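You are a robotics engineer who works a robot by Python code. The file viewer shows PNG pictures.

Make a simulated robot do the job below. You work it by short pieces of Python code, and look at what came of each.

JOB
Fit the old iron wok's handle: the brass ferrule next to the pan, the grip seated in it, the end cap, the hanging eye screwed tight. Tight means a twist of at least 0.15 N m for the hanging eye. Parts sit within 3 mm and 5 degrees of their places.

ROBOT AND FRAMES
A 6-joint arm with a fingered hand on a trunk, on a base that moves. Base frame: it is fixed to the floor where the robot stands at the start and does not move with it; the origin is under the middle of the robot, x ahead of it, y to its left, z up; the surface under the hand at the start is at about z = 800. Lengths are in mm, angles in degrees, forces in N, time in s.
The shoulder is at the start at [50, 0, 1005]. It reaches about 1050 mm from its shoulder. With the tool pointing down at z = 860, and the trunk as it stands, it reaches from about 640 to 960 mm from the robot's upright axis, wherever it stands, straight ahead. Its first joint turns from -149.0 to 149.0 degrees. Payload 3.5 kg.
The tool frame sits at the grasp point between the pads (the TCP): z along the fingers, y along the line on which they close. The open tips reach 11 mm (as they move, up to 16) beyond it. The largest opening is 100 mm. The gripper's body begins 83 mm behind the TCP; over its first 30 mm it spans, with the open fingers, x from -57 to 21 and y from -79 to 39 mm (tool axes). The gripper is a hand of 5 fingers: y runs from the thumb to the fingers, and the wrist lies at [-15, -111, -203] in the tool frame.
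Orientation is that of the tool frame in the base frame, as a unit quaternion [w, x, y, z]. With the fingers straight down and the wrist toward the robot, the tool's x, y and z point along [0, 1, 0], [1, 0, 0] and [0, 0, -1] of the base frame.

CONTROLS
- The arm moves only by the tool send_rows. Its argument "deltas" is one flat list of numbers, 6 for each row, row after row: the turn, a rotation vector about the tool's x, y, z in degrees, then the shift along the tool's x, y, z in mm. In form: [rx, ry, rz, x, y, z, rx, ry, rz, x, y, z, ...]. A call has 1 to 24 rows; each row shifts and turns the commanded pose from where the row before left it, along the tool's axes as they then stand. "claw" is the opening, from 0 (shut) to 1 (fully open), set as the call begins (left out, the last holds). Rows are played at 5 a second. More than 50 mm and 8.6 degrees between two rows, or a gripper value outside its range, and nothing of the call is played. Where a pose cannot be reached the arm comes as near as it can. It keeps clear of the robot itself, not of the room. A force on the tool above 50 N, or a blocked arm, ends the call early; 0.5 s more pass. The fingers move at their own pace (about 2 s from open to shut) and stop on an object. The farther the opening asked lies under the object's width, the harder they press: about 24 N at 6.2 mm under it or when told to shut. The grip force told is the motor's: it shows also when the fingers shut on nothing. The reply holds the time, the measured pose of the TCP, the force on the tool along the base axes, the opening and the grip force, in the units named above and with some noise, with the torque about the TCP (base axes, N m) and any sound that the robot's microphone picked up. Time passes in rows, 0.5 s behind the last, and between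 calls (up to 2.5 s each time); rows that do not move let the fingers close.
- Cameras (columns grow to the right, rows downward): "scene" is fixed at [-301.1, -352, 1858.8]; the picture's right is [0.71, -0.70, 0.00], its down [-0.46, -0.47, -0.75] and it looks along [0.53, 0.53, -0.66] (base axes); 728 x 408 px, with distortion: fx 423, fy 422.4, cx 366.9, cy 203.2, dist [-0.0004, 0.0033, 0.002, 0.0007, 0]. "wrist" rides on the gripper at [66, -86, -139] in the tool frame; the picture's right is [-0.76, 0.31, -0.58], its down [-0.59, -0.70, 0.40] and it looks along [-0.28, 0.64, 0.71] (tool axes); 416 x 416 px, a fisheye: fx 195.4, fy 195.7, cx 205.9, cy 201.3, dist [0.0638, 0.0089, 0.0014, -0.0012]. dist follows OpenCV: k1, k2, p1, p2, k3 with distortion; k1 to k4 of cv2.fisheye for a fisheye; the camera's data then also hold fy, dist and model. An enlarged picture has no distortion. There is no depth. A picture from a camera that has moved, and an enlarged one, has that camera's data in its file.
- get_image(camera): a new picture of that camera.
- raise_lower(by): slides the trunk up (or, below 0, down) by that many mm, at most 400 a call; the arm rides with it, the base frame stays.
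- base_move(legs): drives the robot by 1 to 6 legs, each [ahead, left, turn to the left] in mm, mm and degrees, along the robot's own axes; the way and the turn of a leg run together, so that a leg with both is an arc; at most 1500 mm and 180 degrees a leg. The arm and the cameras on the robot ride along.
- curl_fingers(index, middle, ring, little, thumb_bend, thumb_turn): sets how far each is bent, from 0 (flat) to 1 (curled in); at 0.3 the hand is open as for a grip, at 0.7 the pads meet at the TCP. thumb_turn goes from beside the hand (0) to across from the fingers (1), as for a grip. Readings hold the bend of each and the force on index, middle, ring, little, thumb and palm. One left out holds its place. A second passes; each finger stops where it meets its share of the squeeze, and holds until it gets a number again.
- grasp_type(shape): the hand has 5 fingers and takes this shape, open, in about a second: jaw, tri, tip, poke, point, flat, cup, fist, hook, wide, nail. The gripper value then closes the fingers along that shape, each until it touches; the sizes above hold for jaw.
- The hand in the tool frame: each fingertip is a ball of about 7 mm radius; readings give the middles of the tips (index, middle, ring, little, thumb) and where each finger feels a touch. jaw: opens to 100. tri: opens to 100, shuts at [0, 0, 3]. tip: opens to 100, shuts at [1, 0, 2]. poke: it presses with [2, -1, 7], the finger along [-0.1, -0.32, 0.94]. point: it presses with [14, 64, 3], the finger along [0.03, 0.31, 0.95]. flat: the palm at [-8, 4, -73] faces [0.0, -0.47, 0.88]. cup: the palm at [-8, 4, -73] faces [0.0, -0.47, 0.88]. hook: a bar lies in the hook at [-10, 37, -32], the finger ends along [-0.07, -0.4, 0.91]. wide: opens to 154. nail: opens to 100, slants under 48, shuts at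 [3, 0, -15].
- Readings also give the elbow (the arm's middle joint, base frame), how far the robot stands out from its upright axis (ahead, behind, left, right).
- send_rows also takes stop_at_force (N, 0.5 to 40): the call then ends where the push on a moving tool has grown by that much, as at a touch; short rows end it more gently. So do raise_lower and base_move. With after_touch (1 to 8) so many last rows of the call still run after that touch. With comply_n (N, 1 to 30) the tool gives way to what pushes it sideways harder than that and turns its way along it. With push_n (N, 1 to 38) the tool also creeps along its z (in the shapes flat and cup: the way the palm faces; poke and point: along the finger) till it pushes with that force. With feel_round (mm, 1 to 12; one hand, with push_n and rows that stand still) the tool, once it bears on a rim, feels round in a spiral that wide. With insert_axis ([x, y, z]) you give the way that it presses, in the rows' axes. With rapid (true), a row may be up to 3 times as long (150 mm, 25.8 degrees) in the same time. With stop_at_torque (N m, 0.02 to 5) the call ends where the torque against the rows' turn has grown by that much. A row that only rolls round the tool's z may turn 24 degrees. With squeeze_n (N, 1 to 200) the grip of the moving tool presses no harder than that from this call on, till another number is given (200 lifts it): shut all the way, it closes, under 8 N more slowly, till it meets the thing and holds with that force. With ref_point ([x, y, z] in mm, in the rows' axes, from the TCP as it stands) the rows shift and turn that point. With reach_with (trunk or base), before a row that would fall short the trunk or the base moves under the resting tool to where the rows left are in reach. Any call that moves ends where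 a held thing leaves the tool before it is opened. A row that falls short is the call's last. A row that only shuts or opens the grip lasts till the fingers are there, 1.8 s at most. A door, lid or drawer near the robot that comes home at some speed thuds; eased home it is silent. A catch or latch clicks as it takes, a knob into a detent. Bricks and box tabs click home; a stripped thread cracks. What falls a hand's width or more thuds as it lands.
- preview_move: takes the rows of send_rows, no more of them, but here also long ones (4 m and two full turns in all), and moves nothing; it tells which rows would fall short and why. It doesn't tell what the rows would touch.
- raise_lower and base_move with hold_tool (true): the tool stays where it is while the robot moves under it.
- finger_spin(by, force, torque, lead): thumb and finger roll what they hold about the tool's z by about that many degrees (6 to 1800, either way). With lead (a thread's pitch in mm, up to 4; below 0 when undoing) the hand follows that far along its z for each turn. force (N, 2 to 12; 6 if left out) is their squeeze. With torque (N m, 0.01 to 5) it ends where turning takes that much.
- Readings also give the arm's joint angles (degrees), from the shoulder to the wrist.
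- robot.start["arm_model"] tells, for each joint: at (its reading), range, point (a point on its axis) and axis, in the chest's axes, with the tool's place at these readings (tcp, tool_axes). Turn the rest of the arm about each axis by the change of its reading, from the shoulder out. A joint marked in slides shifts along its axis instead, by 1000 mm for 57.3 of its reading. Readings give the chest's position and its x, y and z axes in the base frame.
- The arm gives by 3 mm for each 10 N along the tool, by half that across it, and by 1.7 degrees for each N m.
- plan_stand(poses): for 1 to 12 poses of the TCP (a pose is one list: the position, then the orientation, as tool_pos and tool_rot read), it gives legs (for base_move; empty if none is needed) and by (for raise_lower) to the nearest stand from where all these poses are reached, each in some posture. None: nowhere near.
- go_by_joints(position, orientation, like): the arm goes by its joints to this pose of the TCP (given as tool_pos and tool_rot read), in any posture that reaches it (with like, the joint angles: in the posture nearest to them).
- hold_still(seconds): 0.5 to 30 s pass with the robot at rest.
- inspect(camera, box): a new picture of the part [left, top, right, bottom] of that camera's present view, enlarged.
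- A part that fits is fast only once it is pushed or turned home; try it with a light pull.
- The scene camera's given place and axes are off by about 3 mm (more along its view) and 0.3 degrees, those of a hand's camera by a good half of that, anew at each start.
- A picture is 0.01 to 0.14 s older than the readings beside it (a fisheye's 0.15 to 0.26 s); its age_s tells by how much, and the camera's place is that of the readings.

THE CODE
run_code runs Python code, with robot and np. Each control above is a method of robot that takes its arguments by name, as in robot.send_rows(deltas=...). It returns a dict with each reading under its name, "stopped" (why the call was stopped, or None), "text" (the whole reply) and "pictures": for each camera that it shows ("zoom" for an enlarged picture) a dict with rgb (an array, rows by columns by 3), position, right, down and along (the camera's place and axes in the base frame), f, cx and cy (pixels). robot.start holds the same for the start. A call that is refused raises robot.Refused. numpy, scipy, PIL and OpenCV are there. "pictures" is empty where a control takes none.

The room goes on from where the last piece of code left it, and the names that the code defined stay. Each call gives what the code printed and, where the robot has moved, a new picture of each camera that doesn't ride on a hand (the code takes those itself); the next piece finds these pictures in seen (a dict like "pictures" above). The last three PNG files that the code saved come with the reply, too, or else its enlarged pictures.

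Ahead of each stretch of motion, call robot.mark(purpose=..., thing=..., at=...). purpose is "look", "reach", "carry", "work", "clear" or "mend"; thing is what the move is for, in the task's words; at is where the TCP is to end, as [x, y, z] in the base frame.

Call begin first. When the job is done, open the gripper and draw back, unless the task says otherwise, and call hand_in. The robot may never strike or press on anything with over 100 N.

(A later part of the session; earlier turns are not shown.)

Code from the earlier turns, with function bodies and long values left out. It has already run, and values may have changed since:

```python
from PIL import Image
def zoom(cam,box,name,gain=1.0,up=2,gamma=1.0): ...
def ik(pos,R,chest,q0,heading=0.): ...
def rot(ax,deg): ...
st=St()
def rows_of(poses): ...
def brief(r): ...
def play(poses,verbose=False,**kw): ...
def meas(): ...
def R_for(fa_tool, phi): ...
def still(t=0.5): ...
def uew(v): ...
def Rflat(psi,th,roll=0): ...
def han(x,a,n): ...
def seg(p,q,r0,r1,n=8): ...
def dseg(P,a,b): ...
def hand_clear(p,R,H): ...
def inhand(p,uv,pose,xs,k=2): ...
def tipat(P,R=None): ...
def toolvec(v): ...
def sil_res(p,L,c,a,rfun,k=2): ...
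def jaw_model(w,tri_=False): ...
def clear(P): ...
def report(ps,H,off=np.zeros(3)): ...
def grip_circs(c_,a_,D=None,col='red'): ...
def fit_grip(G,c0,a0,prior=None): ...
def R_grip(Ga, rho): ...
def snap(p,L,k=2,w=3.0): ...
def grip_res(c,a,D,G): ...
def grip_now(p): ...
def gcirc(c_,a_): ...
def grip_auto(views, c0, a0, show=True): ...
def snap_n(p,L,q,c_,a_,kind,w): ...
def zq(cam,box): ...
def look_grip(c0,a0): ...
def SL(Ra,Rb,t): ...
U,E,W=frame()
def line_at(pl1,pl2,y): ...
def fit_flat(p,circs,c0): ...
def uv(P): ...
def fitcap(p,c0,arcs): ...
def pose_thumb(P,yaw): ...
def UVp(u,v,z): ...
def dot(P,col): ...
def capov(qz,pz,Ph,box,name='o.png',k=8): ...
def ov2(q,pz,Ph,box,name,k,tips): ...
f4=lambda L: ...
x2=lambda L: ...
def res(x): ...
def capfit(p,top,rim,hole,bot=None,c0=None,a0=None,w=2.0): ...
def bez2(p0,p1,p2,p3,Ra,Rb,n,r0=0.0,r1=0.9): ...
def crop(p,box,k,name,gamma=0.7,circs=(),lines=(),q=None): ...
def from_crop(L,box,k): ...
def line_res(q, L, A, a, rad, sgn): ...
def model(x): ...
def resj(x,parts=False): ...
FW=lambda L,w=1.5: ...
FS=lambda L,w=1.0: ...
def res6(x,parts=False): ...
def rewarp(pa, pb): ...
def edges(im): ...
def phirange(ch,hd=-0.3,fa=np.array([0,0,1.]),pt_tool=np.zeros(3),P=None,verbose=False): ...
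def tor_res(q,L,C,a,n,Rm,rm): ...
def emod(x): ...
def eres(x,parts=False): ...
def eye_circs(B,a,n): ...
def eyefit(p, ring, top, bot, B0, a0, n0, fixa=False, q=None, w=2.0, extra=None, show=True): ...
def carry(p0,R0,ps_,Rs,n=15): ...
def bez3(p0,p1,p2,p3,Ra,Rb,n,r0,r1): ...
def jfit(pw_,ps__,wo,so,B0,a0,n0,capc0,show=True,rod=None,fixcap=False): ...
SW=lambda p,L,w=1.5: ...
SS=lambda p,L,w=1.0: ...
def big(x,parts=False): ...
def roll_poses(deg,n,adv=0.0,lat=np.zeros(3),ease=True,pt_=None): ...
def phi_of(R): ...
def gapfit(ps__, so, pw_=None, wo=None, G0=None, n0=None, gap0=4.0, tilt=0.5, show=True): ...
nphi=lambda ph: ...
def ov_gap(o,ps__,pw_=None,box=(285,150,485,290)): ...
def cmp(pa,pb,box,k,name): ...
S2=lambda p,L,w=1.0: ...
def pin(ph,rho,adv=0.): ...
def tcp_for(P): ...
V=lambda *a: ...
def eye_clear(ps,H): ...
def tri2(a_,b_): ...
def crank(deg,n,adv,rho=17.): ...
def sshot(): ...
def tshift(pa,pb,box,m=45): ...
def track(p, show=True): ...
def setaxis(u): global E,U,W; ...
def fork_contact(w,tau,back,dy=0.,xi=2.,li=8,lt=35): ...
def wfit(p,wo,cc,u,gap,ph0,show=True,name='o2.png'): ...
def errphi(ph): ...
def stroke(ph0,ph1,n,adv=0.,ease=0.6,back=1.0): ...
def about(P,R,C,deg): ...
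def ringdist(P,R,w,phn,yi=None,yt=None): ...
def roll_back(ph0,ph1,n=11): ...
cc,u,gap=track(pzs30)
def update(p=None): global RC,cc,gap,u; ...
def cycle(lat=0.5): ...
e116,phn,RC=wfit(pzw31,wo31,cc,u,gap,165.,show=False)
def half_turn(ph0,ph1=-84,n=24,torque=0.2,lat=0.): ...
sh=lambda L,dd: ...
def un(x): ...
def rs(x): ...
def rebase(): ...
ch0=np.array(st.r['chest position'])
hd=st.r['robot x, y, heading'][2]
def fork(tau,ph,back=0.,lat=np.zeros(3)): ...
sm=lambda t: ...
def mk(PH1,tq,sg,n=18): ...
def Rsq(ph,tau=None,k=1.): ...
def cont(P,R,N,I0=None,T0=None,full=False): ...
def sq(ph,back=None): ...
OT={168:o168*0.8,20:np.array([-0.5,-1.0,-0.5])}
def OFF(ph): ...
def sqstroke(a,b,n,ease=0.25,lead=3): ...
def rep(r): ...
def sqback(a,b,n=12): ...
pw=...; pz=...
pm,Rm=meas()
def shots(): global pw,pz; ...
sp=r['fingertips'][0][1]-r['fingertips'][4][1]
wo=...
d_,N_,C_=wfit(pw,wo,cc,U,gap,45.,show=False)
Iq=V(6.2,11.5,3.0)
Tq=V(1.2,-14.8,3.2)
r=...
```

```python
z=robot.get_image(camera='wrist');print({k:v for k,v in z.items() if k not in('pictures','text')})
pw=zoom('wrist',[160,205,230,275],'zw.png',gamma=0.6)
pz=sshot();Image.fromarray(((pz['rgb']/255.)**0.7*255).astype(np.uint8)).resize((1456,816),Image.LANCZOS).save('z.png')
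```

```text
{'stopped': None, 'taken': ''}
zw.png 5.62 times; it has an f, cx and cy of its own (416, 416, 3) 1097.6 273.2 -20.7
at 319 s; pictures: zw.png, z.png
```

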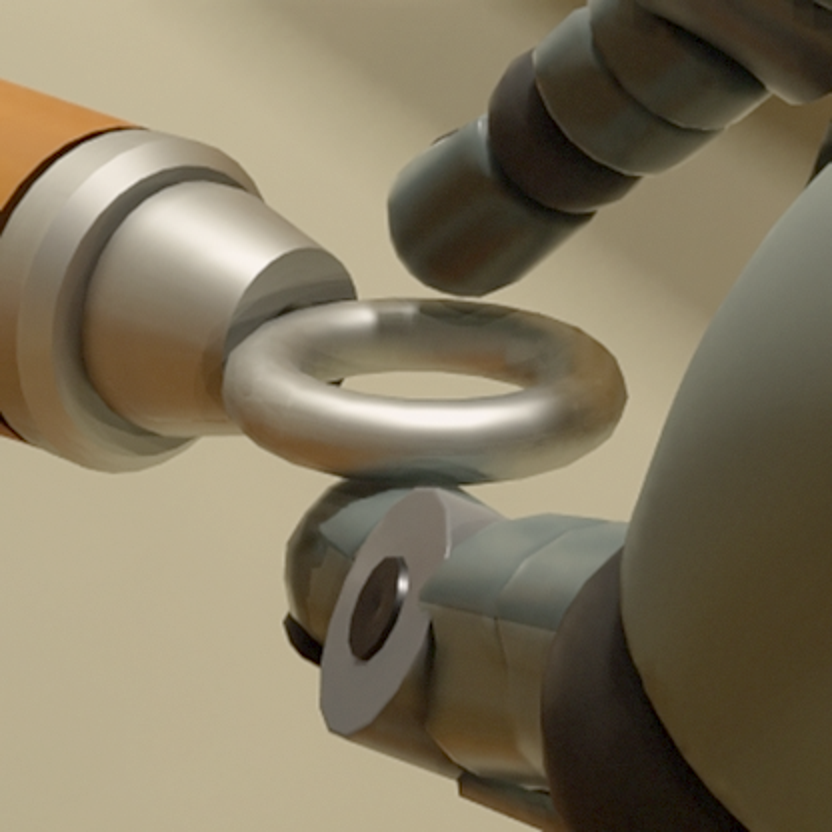

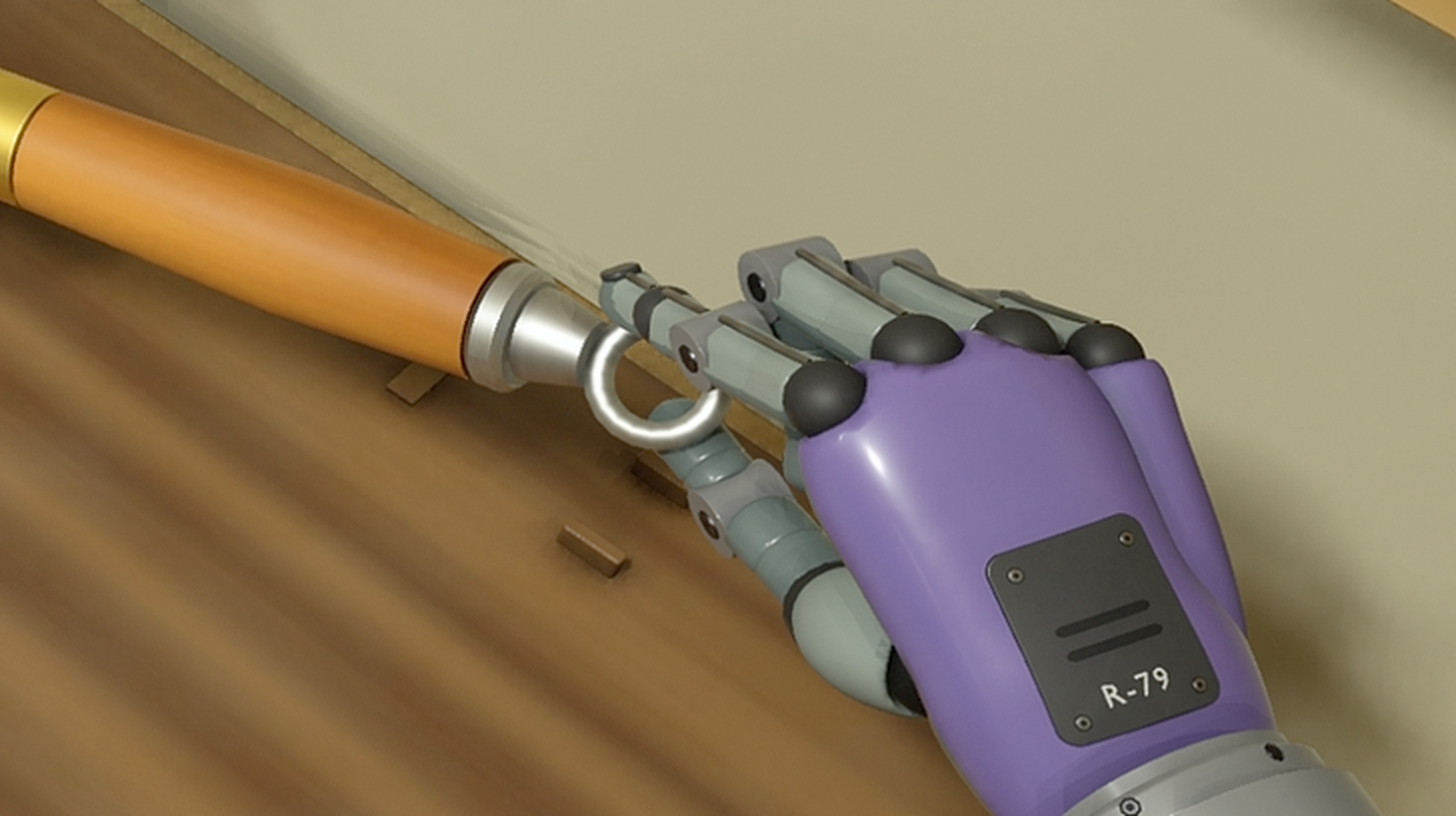

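```python
for k in range(2):
    r=still(0.5);print(r['bend'],r['finger forces'],r['grip_width'],r['tool_pos']);rep(r)
_=shots()
```

```text
[0.66, 0.91, 0.94, 0.96, 0.64, 1.0] [0.0, 0.0, 0.0, 0.1, 0.6, 0.0] 15.1 [600.9, -223.9, 956.4]
  touch [None, None, None, None, [4.7, -12.1, -2.8]] [7.0, 14.3, 3.7] [0.7, -17.7, 3.4] F [ 0.47  0.09 -0.79] T [-0.01  0.01  0.01] phi 175.3 None
[0.65, 0.91, 0.94, 0.96, 0.65, 1.0] [0.1, 0.0, 0.0, 0.0, 0.8, 0.1] 13.8 [600.8, -224.1, 956.3]
  touch [None, None, None, None, [4.5, -12.2, -3.4]] [5.6, 13.0, 3.2] [0.4, -14.4, 3.5] F [-0.93  0.98 -0.83] T [-0.01 -0.02  0.01] phi 175.3 None
match 0.99 cap shift (U,E,W) [-0.56  7.61  0.07] gap 0.60 rms 0.59
zw.png 5.62 times; it has an f, cx and cy of its own (416, 416, 3) 1097.6 273.2 -20.7
at 320 s; pictures: scene, z.png, zw.png
```

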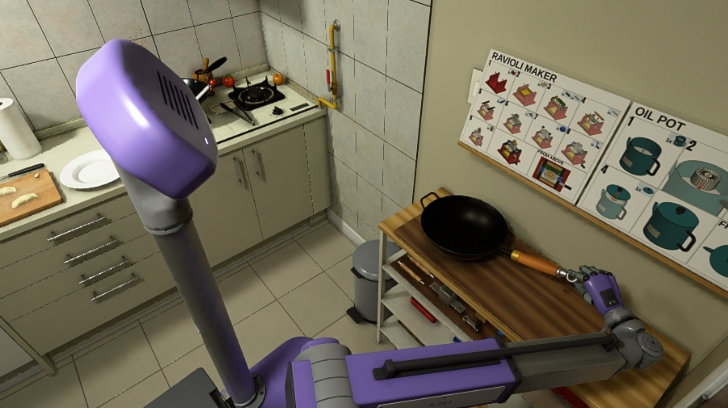

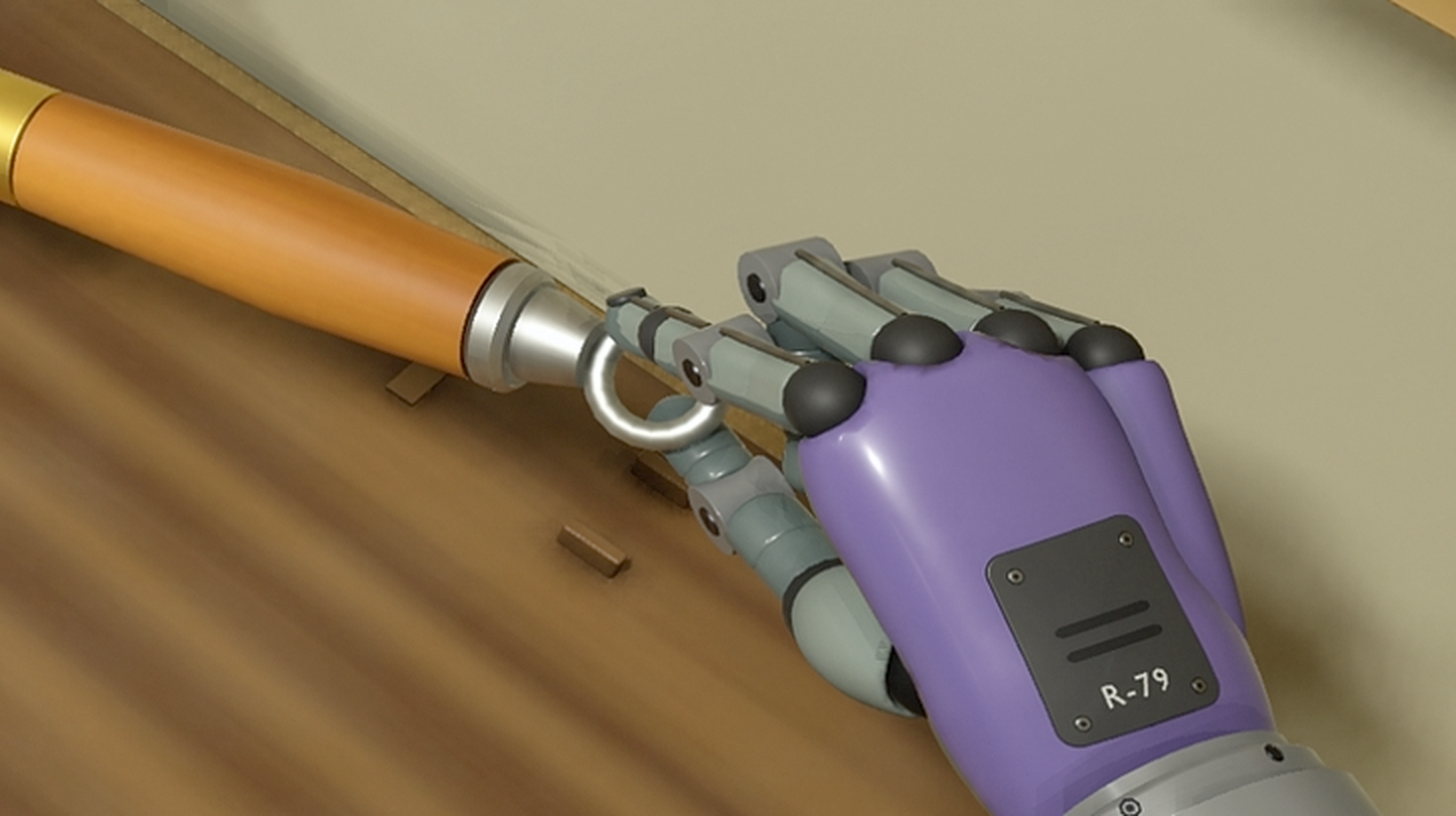

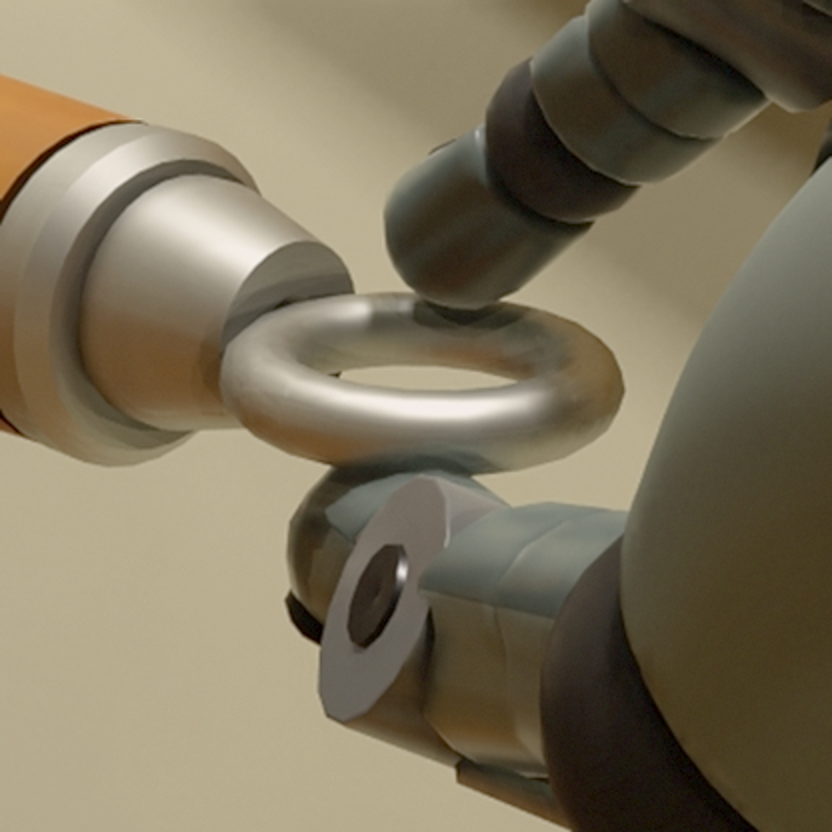

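```python
_=update(pz)
Iq=V(6.1,14.,3.4);Tq=V(1.0,-16.,3.4);Mq=(Iq+Tq)/2
rebase();a=phi_of(st.R);print(a,'to go',uew(sq(175.3)[0]-st.p).round(2))
robot.mark(purpose='work',thing='hanging eye (screw it on by a half turn)',at=[float(x) for x in sq(-20)[0]])
ps=sqstroke(175.3,-20,30,ease=0.1,lead=4)
print(np.linalg.norm(np.array(rows_of(ps)).reshape(-1,6)[:,:3],axis=1).max())
r=play(ps[:15],stop_at_torque=0.12);rep(r)
if not r['stopped'] and abs(uew(r['torque'])[0])<0.08 and np.linalg.norm(r['wrist_force'])<4:
    r=play(ps[15:],stop_at_torque=0.12);rep(r)
_=shots()
```

```text
match 0.99 cap shift (U,E,W) [-0.56  7.61  0.07] gap 0.60 rms 0.59
175.30304376997353 to go [ 0.85 -1.61  0.41]
8.1461220616868
t 323.6 stop None pos [599.6, -223.4, 953.1] F [-0.2, 0.2, 0.4] T [0.01, -0.05, -0.03] w 10.7 ff [1.2, 0.0, 0.0, 0.0, 1.9, 0.0] q [30.1, 82.9, 0.0, 15.2, 70.0, -89.5, -2.6]
  err [ 0.26 -0.03  1.58] [ 0.16 -0.29 -0.06]
  touch [[0.8, 14.4, 2.7], None, None, None, [6.6, -7.0, 2.8]] [6.2, 13.7, 3.9] [0.3, -11.1, 4.3] F [ 0.05 -0.21  0.44] T [-0.04  0.01 -0.04] phi 77.9 None
time: 324.8
tool_pos: [598.0, -222.0, 952.9]
tool_rot: [-0.597, 0.617, 0.405, 0.315]
wrist_force: [-0.1, 0.4, 1.3]
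torque: [0.01, -0.04, 0.0]
grip_width: 11.8
finger_force: 1.8
shape: fingers
bend: [0.68, 0.91, 0.94, 0.96, 0.63, 1.0]
finger forces: [1.3, 0.1, 0.0, 0.1, 1.5, 0.0]
fingertips: [[6.1, 11.4, 2.6], [-7.8, -11.4, -32.6], [-24.3, -15.6, -41.3], [-33.2, -15.2, -49.6], [0.5, -14.9, 1.8]]
touch: [[1.1, 12.7, -6.5], -, -, -, [5.1, -11.6, 1.0]]
joint angles: [30.3, 82.6, 0.0, 14.6, 68.8, -88.9, 13.2]
elbow: [426.5, -379.8, 1024.5]
joints allow a turn about the tool's z of: [60.0, -70.0]
trunk travel left (down, up): [-602.0, 108.0]
robot x, y, heading: [-163.3, -59.0, -0.2]
stands out: [815.0, 341.0, 310.0, 427.0]
chest position: [-164.6, -60.8, 1106.5]
chest axes: [[1.0, -0.0034, -0.0009], [0.0034, 1.0, 0.0001], [0.0009, -0.0001, 1.0]]
stopped in row 4: the held thing left the tool; the commanded pose is now the measured one
  err [ 3.41  1.33 -1.04] [-10.47 -77.87  39.3 ]
  touch [[1.1, 12.7, -6.5], None, None, None, [5.1, -11.6, 1.0]] [6.1, 11.4, 2.6] [0.5, -14.9, 1.8] F [-0.03 -0.13  1.36] T [-0.04  0.01 -0.01] phi 63.9 None
match 0.99 cap shift (U,E,W) [-0.9   9.24 -0.04] gap 0.40 rms 0.66
zw.png 5.62 times; it has an f, cx and cy of its own (416, 416, 3) 1097.6 273.2 -20.7
at 325 s; pictures: scene, z.png, zw.png
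```

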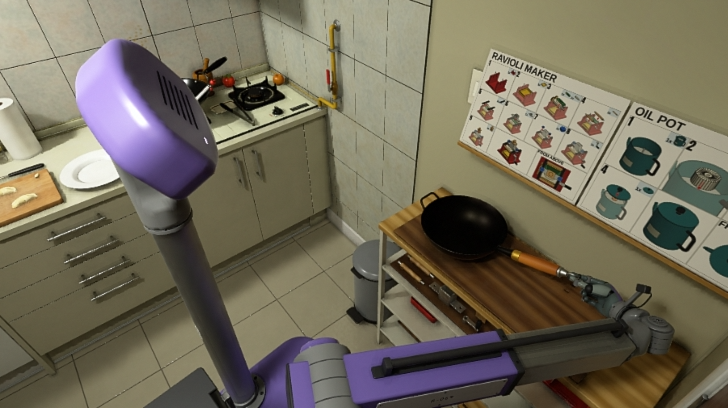

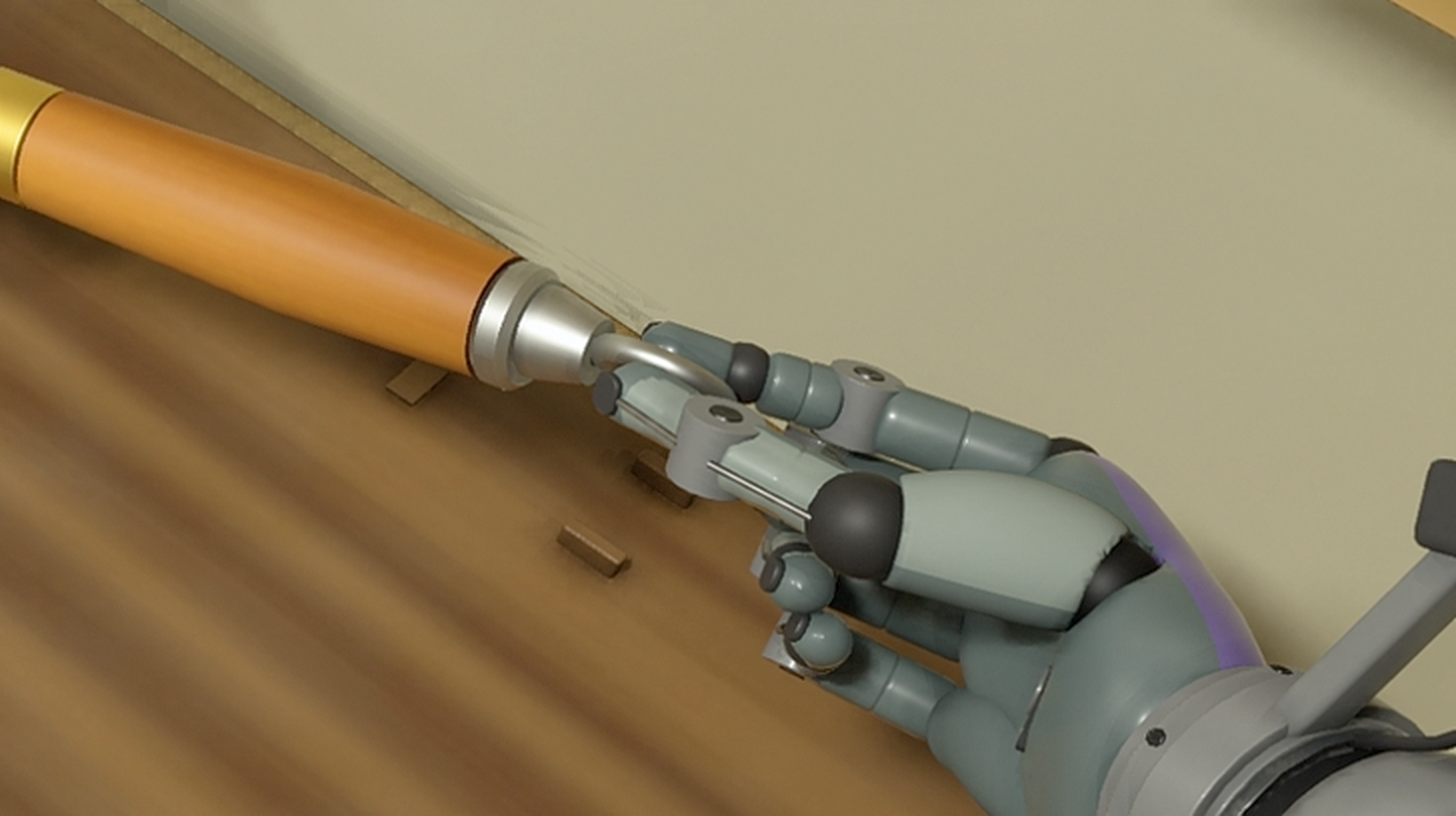

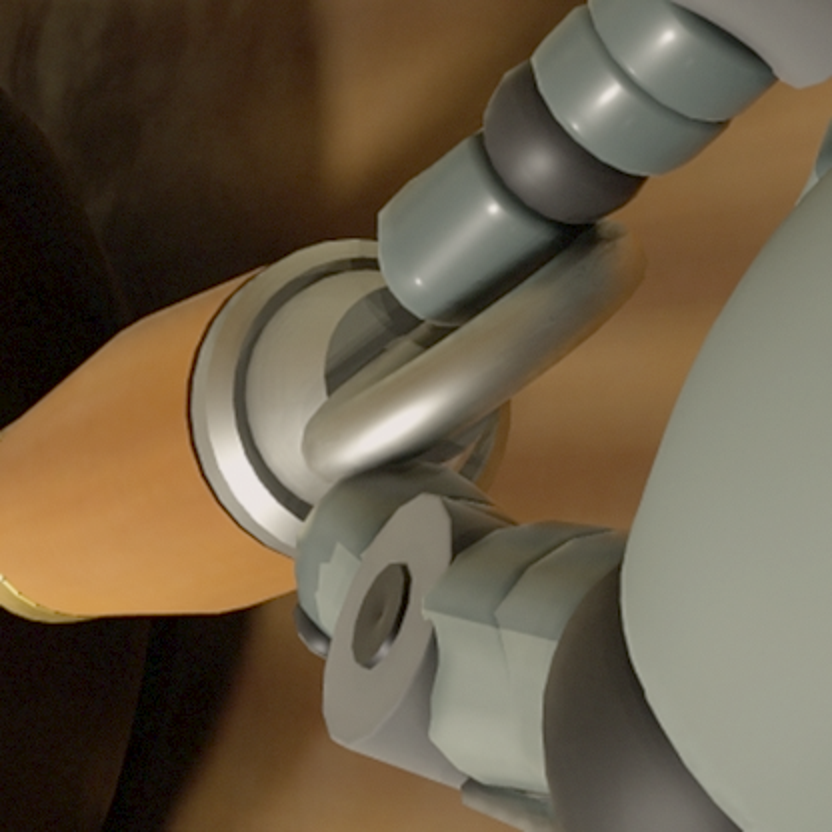

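```python
_=update(pz)
def run_to(b,step=6.5,tq=0.12,maxn=4):
    global r
    for k in range(maxn):
        a=phi_of(st.R);a=a+360 if a<-100 else a
        n=int(np.ceil((a-b)/step))
        if n<1: break
        ps=sqstroke(a,b,n,ease=0.1,lead=min(4,n))[:24]
        r=robot.send_rows(deltas=rows_of(ps),stop_at_torque=tq);st.r=r;brief(r);rep(r)
        if r['stopped']: st.p,st.R=meas()
        else: st.p,st.R=ps[-1]
        if np.linalg.norm(r['wrist_force'])>4.5 or abs(uew(r['torque'])[0])>0.09: break
        if r['stopped'] and 'left the tool' not in r['stopped']: break
        if not r['stopped'] and n<=24: break
    return r
Iq=V(6.1,12.5,3.2);Tq=V(0.6,-14.5,3.);Mq=(Iq+Tq)/2
print('to go',uew(sq(phi_of(st.R))[0]-st.p).round(2))
r=run_to(-20)
_=shots()
```

```text
match 0.99 cap shift (U,E,W) [-0.9   9.24 -0.04] gap 0.40 rms 0.66
to go [-0.84  2.11 -2.15]
t 326.0 stop stopped in row 3: the held thing left the tool; the commanded pose is now the measured one pos [598.7, -222.9, 951.6] F [1.0, -1.3, 0.2] T [0.02, 0.01, 0.02] w 15.1 ff [0.0, 0.0, 0.0, 0.1, 0.1, 0.0] q [30.4, 82.4, 0.0, 14.2, 68.0, -87.9, 23.9]
  touch None [6.2, 13.1, 3.2] [-0.3, -16.0, 3.1] F [-1.24  1.08 -0.19] T [0.   0.02 0.02] phi 54.5 None
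t 328.9 stop None pos [595.4, -225.7, 954.9] F [0.0, -0.5, -1.8] T [0.0, 0.01, -0.01] w 11.7 ff [2.2, 0.0, 0.0, 0.0, 0.4, 0.0] q [26.8, 89.8, 0.0, 13.9, 42.6, -99.0, 103.8]
  touch [[1.6, 6.5, -1.0], None, None, None, [7.4, -12.9, 4.0]] [5.1, 9.4, 3.7] [0.6, -17.9, 3.4] F [ 0.08  0.03 -1.87] T [ 0.01 -0.   -0.01] phi -20.3 None
match 0.99 cap shift (U,E,W) [-0.57  9.74  0.07] gap 0.15 rms 0.57
zw.png 5.62 times; it has an f, cx and cy of its own (416, 416, 3) 1097.6 273.2 -20.7
at 329 s; pictures: scene, z.png, zw.png
```

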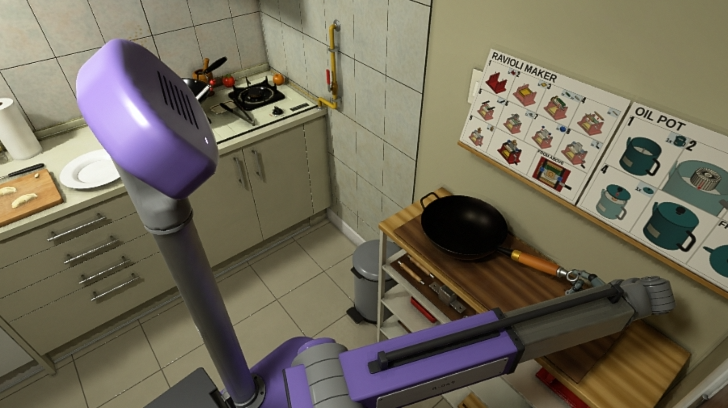

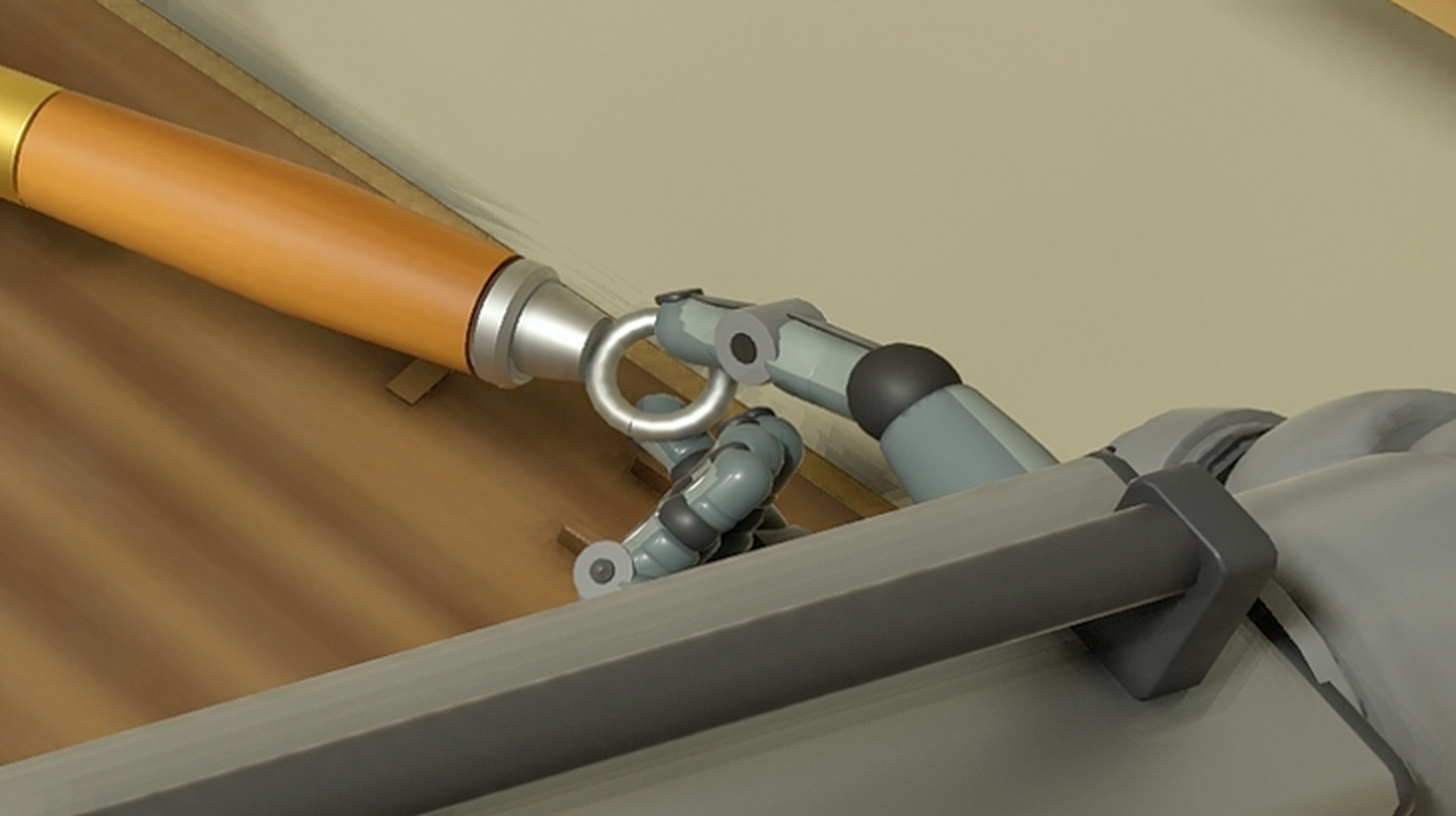

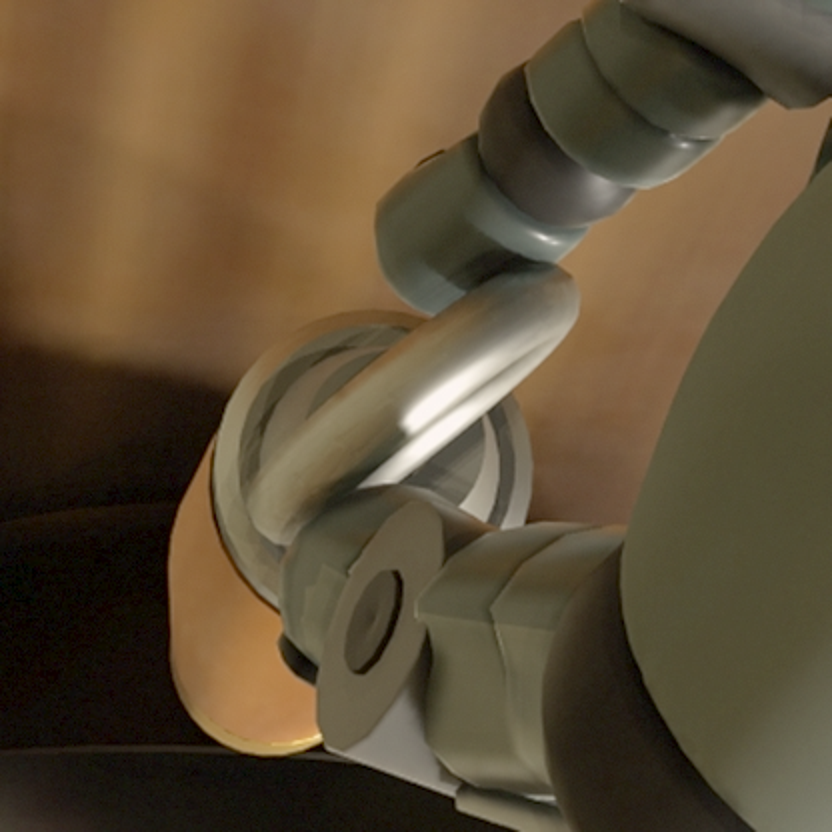

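```python
_=update(pz)
Iq=V(6.0,14.5,3.6);Tq=V(1.2,-17.,3.5);Mq=(Iq+Tq)/2
OT[-20]=1.0*U-1.0*E+0.7*W
def back_to(b):
    global r,pz,pw
    a=phi_of(st.R);ps=sqback(a,b,14)
    tx=robot.preview_move(deltas=rows_of(ps))['text'].split('\n')[0];print(tx)
    if tx.startswith('every'):
        robot.mark(purpose='work',thing='hanging eye (roll the open hand back for the next half turn)',at=[float(x) for x in ps[-1][0]])
        r=play(ps,claw=0.46,rapid=True);shots();update(pz)
rebase();back_to(172)
```

```text
match 0.99 cap shift (U,E,W) [-0.57  9.74  0.07] gap 0.15 rms 0.57
every row is in reach
t 332.0 stop None pos [601.5, -222.1, 957.1] F [-0.4, -0.2, 0.0] T [0.03, 0.02, 0.0] w 53.5 ff [0.1, 0.0, 0.0, 0.0, 0.0, 0.0] q [30.8, 79.4, 0.0, 14.0, 94.6, -91.9, -109.4]
  err [-0.22  0.78  0.62] [-0.33 -0.28  0.12]
match 0.99 cap shift (U,E,W) [-0.63  9.65  0.05] gap 0.15 rms 0.58
zw.png 5.62 times; it has an f, cx and cy of its own (416, 416, 3) 1097.6 273.2 -20.7
match 0.99 cap shift (U,E,W) [-0.63  9.65  0.05] gap 0.15 rms 0.58
at 334 s; pictures: scene, z.png, zw.png
```

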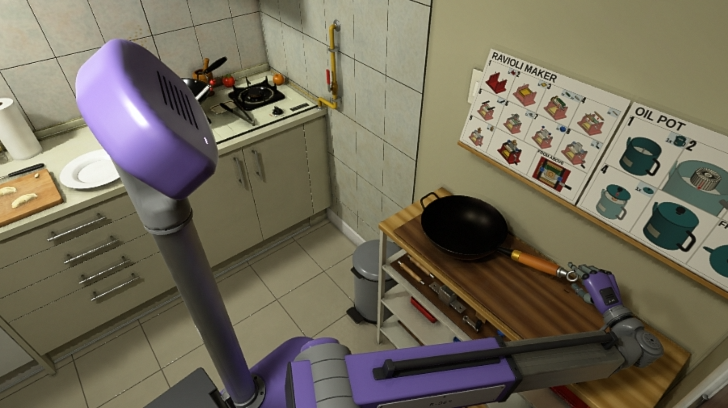

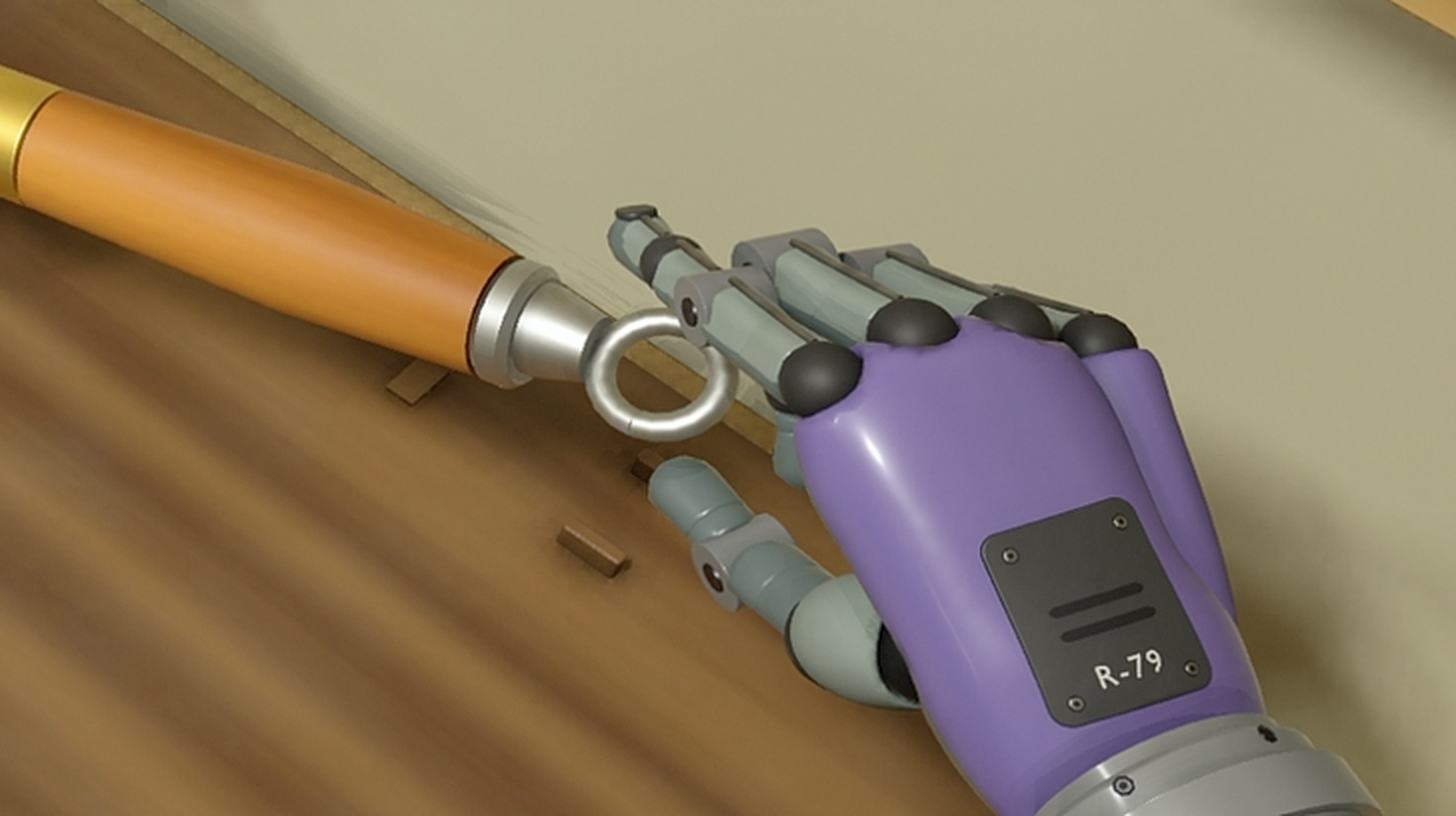

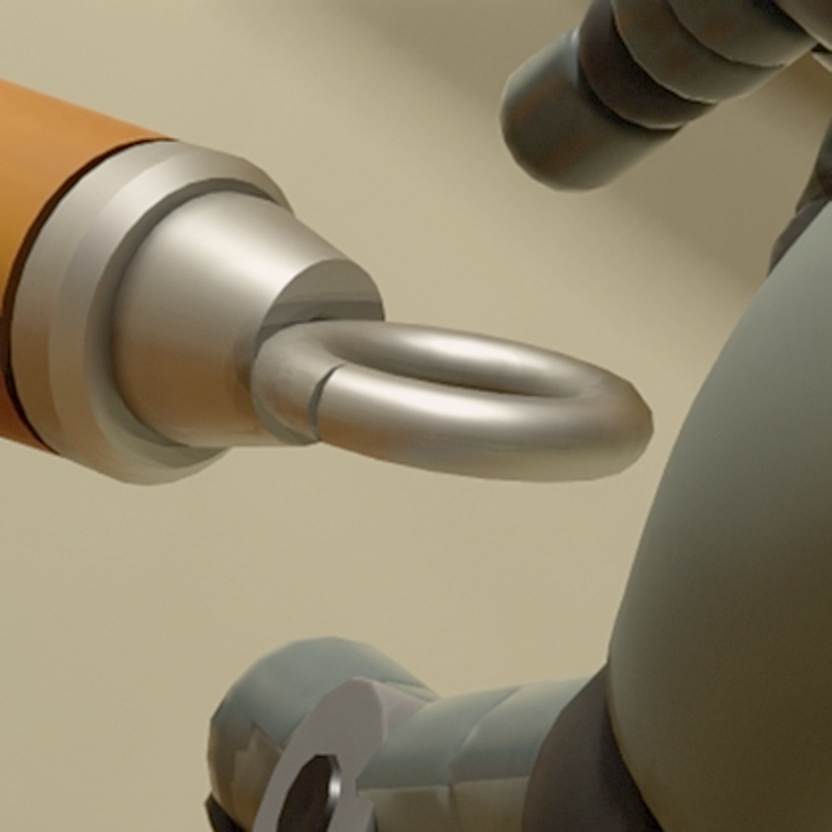

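```python
pw=zoom('wrist',[160,205,230,275],'zw.png',gamma=0.6)
wo={'ring':snap(pw,[(420,324),(500,339),(570,358),(625,382),(653,425),(630,466),(570,481),(490,477),(420,468),(350,452),(290,440),(253,380)],w=3),
    'top':snap(pw,[(285,290),(315,264),(345,260),(373,278),(383,303)],w=3),
    'bot':snap(pw,[(230,191),(188,200),(147,236),(121,285),(113,340),(125,395),(160,435)],w=3)}
d_,N_,C_=wfit(pw,wo,cc,U,gap,32.,show=False)
st.p=st.p+d_-OFF(172);print('to go',uew(sq(172)[0]-st.p).round(2))
if np.linalg.norm(sq(172)[0]-st.p)<3.5 and 20<N_<45:
    robot.mark(purpose='work',thing='hanging eye (fork the ring and screw it on by a half turn)',at=[float(x) for x in sq(-20)[0]])
    r=robot.curl_fingers(index=0.64,thumb_bend=0.63);st.r=r;brief(r);rep(r)
    print('reading-cmd',uew(meas()[0]-st.p).round(2))
    r=run_to(-20,step=5.5,maxn=5)
    _=shots()
```

```text
zw.png 5.62 times; it has an f, cx and cy of its own (416, 416, 3) 1097.6 273.2 -20.7
rms 1.87 ring normal phi 31.0 real-cmd [ 0.68  0.12 -0.06] ring centre in tool [ 3.07 -1.45  3.03]
to go [-1.76  0.51 -0.37]
t 336.9 stop None pos [601.5, -221.9, 956.8] F [0.5, 0.0, -0.2] T [-0.02, -0.03, 0.01] w 16.8 ff [0.0, 0.0, 0.0, 0.0, 0.1, 0.0] q [30.8, 79.4, 0.0, 14.0, 94.5, -91.9, -109.2]
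  touch None [6.1, 13.9, 2.5] [1.9, -17.3, 2.0] F [ 0.09  0.5  -0.18] T [-0.03 -0.02 -0.  ] phi 172.3 None
reading-cmd [-0.89  0.32  0.25]
t 342.1 stop None pos [599.8, -222.7, 950.5] F [0.3, 0.2, 0.2] T [-0.01, -0.06, 0.0] w 25.9 ff [1.2, 0.0, 0.1, 0.0, 1.3, 0.0] q [30.3, 83.0, 0.0, 13.3, 64.4, -86.1, 41.8]
  touch [[6.5, 13.6, -0.5], None, None, None, [2.4, -16.1, 7.1]] [9.0, 16.8, 4.2] [0.1, -22.6, 4.9] F [0.15 0.29 0.26] T [-0.06 -0.01 -0.02] phi 38.8 None
t 344.6 stop None pos [596.4, -223.4, 954.5] F [-0.3, -2.2, 2.2] T [0.01, -0.04, 0.02] w 24.1 ff [7.5, 0.1, 0.0, 0.0, 8.1, 0.0] q [26.8, 89.8, 0.0, 13.9, 42.9, -98.8, 103.5]
  touch [[7.8, 20.4, -0.8], None, None, None, [-1.5, -7.9, 1.1]] [10.3, 23.7, 5.3] [0.3, -14.2, 0.4] F [-2.79 -0.16  1.41] T [-0.04  0.01  0.01] phi -20.0 None
match 0.99 cap shift (U,E,W) [-4.61  1.79 -1.25] gap -0.05 rms 0.59
zw.png 5.62 times; it has an f, cx and cy of its own (416, 416, 3) 1097.6 273.2 -20.7
at 345 s; pictures: scene, z.png, zw.png
```

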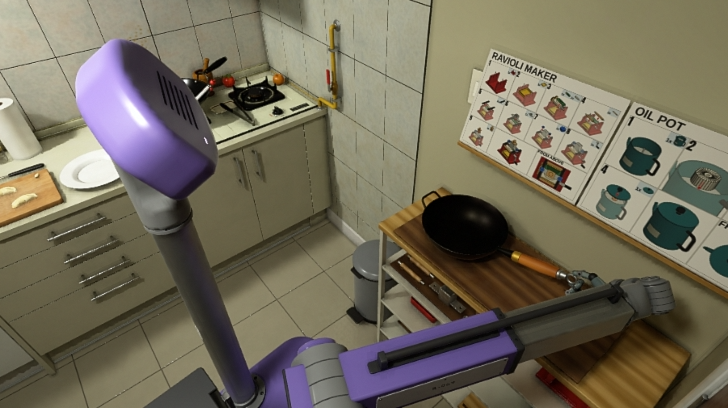

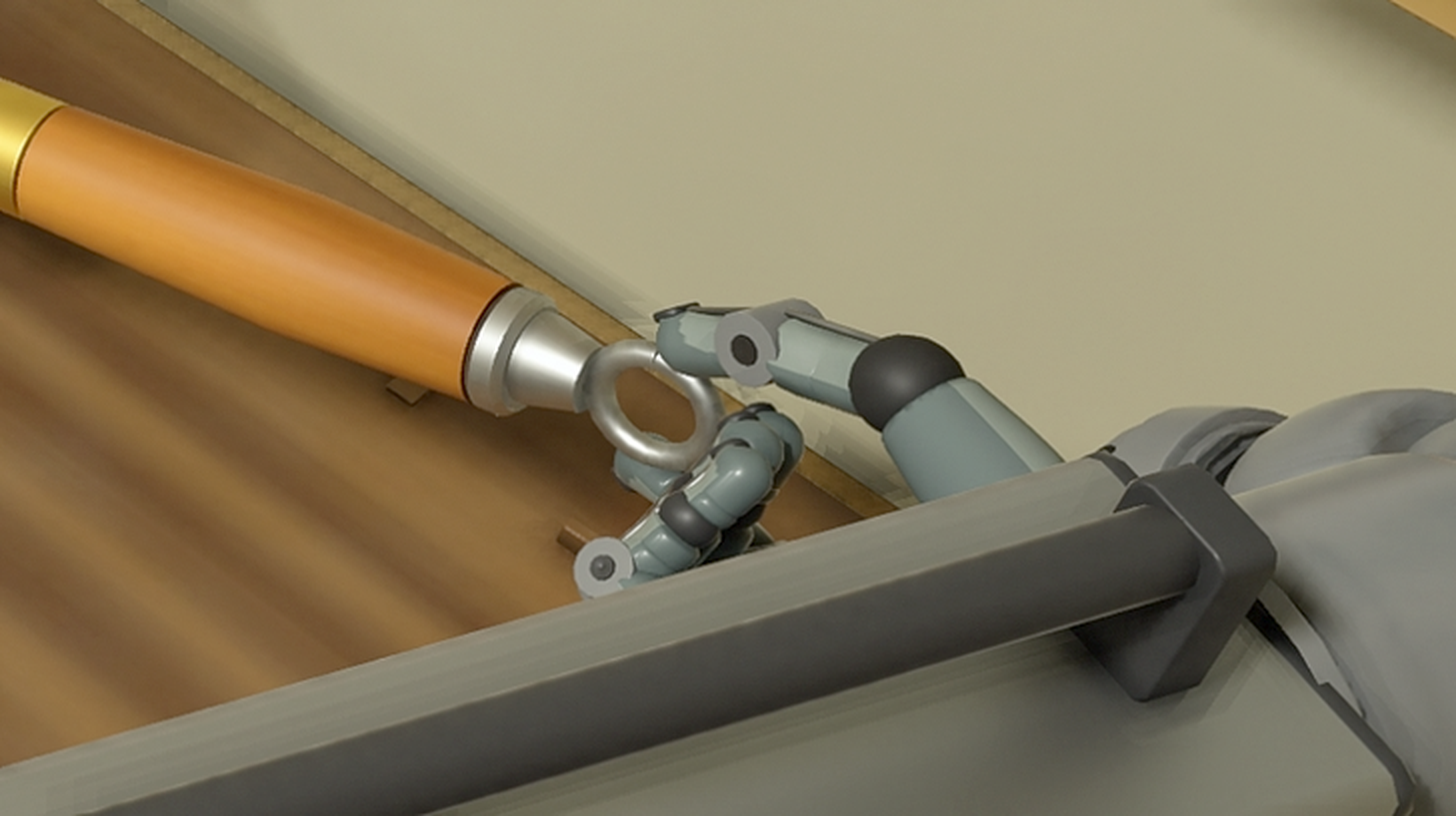

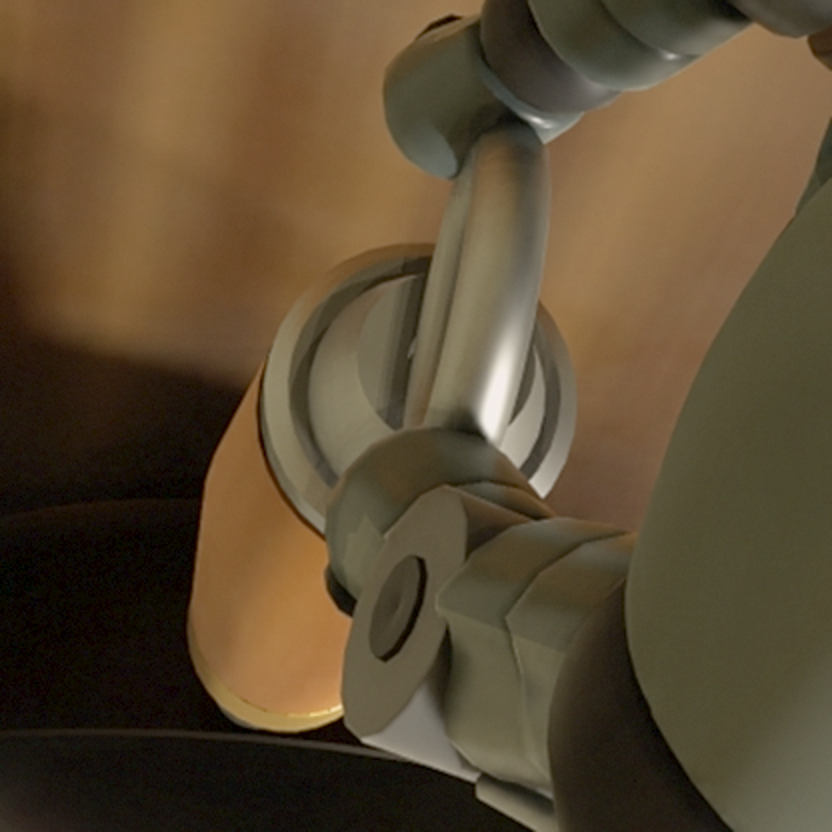

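```python
cc_prev,RC_prev=cc.copy(),RC.copy()
wo={'ring':snap(pw,[(455,180),(440,230),(425,300),(412,370),(405,415),(548,170),(547,240),(537,310),(522,380),(505,430)],w=2),
    'cbot':snap(pw,[(262,420),(268,360),(295,305),(340,265),(395,245),(560,330),(576,400),(565,460)],w=2)}
d_,N_,C_=wfit(pw,wo,cc,U,0.,80.,show=False)
def Rp(ph,tau,sg):
    fa=np.array([0,np.sin(np.radians(tau)),np.cos(np.radians(tau))]);R=R_for(fa,ph);return rot(R[:,1],sg)@R
CJ=V(-13,0,1.)
for tau,sg in ((0,0),(8,0),(8,8),(8,-8),(14,0),(14,8)):
    print(tau,sg)
    q=np.array(st.r['joint angles']);out=[]
    for ph in (0,15,30,45,60,75,90):
        R=Rp(ph,tau,sg);P=RC-R@CJ;q,e=ik(P,R,ch0,q,hd);H=hand_clear(P,R,jaw_model(30));m=np.min([H[k] for k in H],0)
        out.append('%d: %.1f/%.0f led %.0f side %.0f'%(ph,q[3],q[5],m[4],m[6]))
    print('  ',' | '.join(out))
    R=Rp(82,tau,sg);H=hand_clear(RC-R@(CJ+V(6,-14,22)),R,jaw_model(100));print('   open',np.min([H[k] for k in H],0))
```

```text
rms 2.50 ring normal phi 83.2 real-cmd [-3.48  2.23  8.85] ring centre in tool [2.59 8.81 6.55]
0 0
   0: 16.7/-103 led -9 side 111 | 15: 15.2/-95 led -21 side 109 | 30: 13.9/-87 led -0 side 104 | 45: 12.8/-81 led 32 side 98 | 60: 12.2/-77 led 64 side 91 | 75: 11.9/-76 led 92 side 82 | 90: 12.2/-77 led 93 side 73
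   open [244.8  40.5 103.4  78.6  89.5  47.   54.6]
8 0
   0: 17.2/-104 led -7 side 89 | 15: 16.1/-98 led -10 side 87 | 30: 15.2/-92 led -11 side 84 | 45: 14.4/-88 led 16 side 80 | 60: 13.9/-85 led 45 side 74 | 75: 13.8/-84 led 72 side 67 | 90: 14.0/-85 led 90 side 61
   open [237.4  43.1  99.6  72.8  67.1  47.   43.3]
8 8
   0: 15.7/-99 led 6 side 90 | 15: 14.7/-93 led -6 side 86 | 30: 13.9/-88 led 7 side 81 | 45: 13.5/-84 led 30 side 75 | 60: 13.4/-83 led 54 side 68 | 75: 13.7/-84 led 77 side 61 | 90: 14.3/-86 led 98 side 54
   open [237.5  43.3  93.4  73.9  73.6  47.   36.7]
8 -8
   0: 18.7/-110 led -35 side 91 | 15: 17.5/-103 led -13 side 92 | 30: 16.3/-97 led -21 side 91 | 45: 15.2/-91 led 4 side 88 | 60: 14.4/-87 led 37 side 83 | 75: 13.8/-84 led 68 side 78 | 90: 13.5/-83 led 80 side 71
   open [235.1  42.7 106.3  71.9  59.3  47.   54.1]
14 0
   0: 17.5/-106 led -3 side 75 | 15: 16.8/-101 led 3 side 73 | 30: 16.1/-96 led -10 side 71 | 45: 15.6/-93 led 4 side 68 | 60: 15.3/-90 led 30 side 64 | 75: 15.2/-90 led 55 side 59 | 90: 15.3/-90 led 75 side 54
   open [229.9  44.9  96.8  69.5  48.6  47.   37.6]
14 8
   0: 16.0/-100 led 21 side 76 | 15: 15.4/-95 led 8 side 73 | 30: 14.9/-92 led 6 side 68 | 45: 14.7/-89 led 20 side 63 | 60: 14.8/-89 led 40 side 58 | 75: 15.1/-89 led 61 side 53 | 90: 15.7/-92 led 81 side 48
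   open [230.1  45.1  90.7  70.6  55.7  47.   31. ]
at 345 s; pictures: none, as the robot has not moved
```

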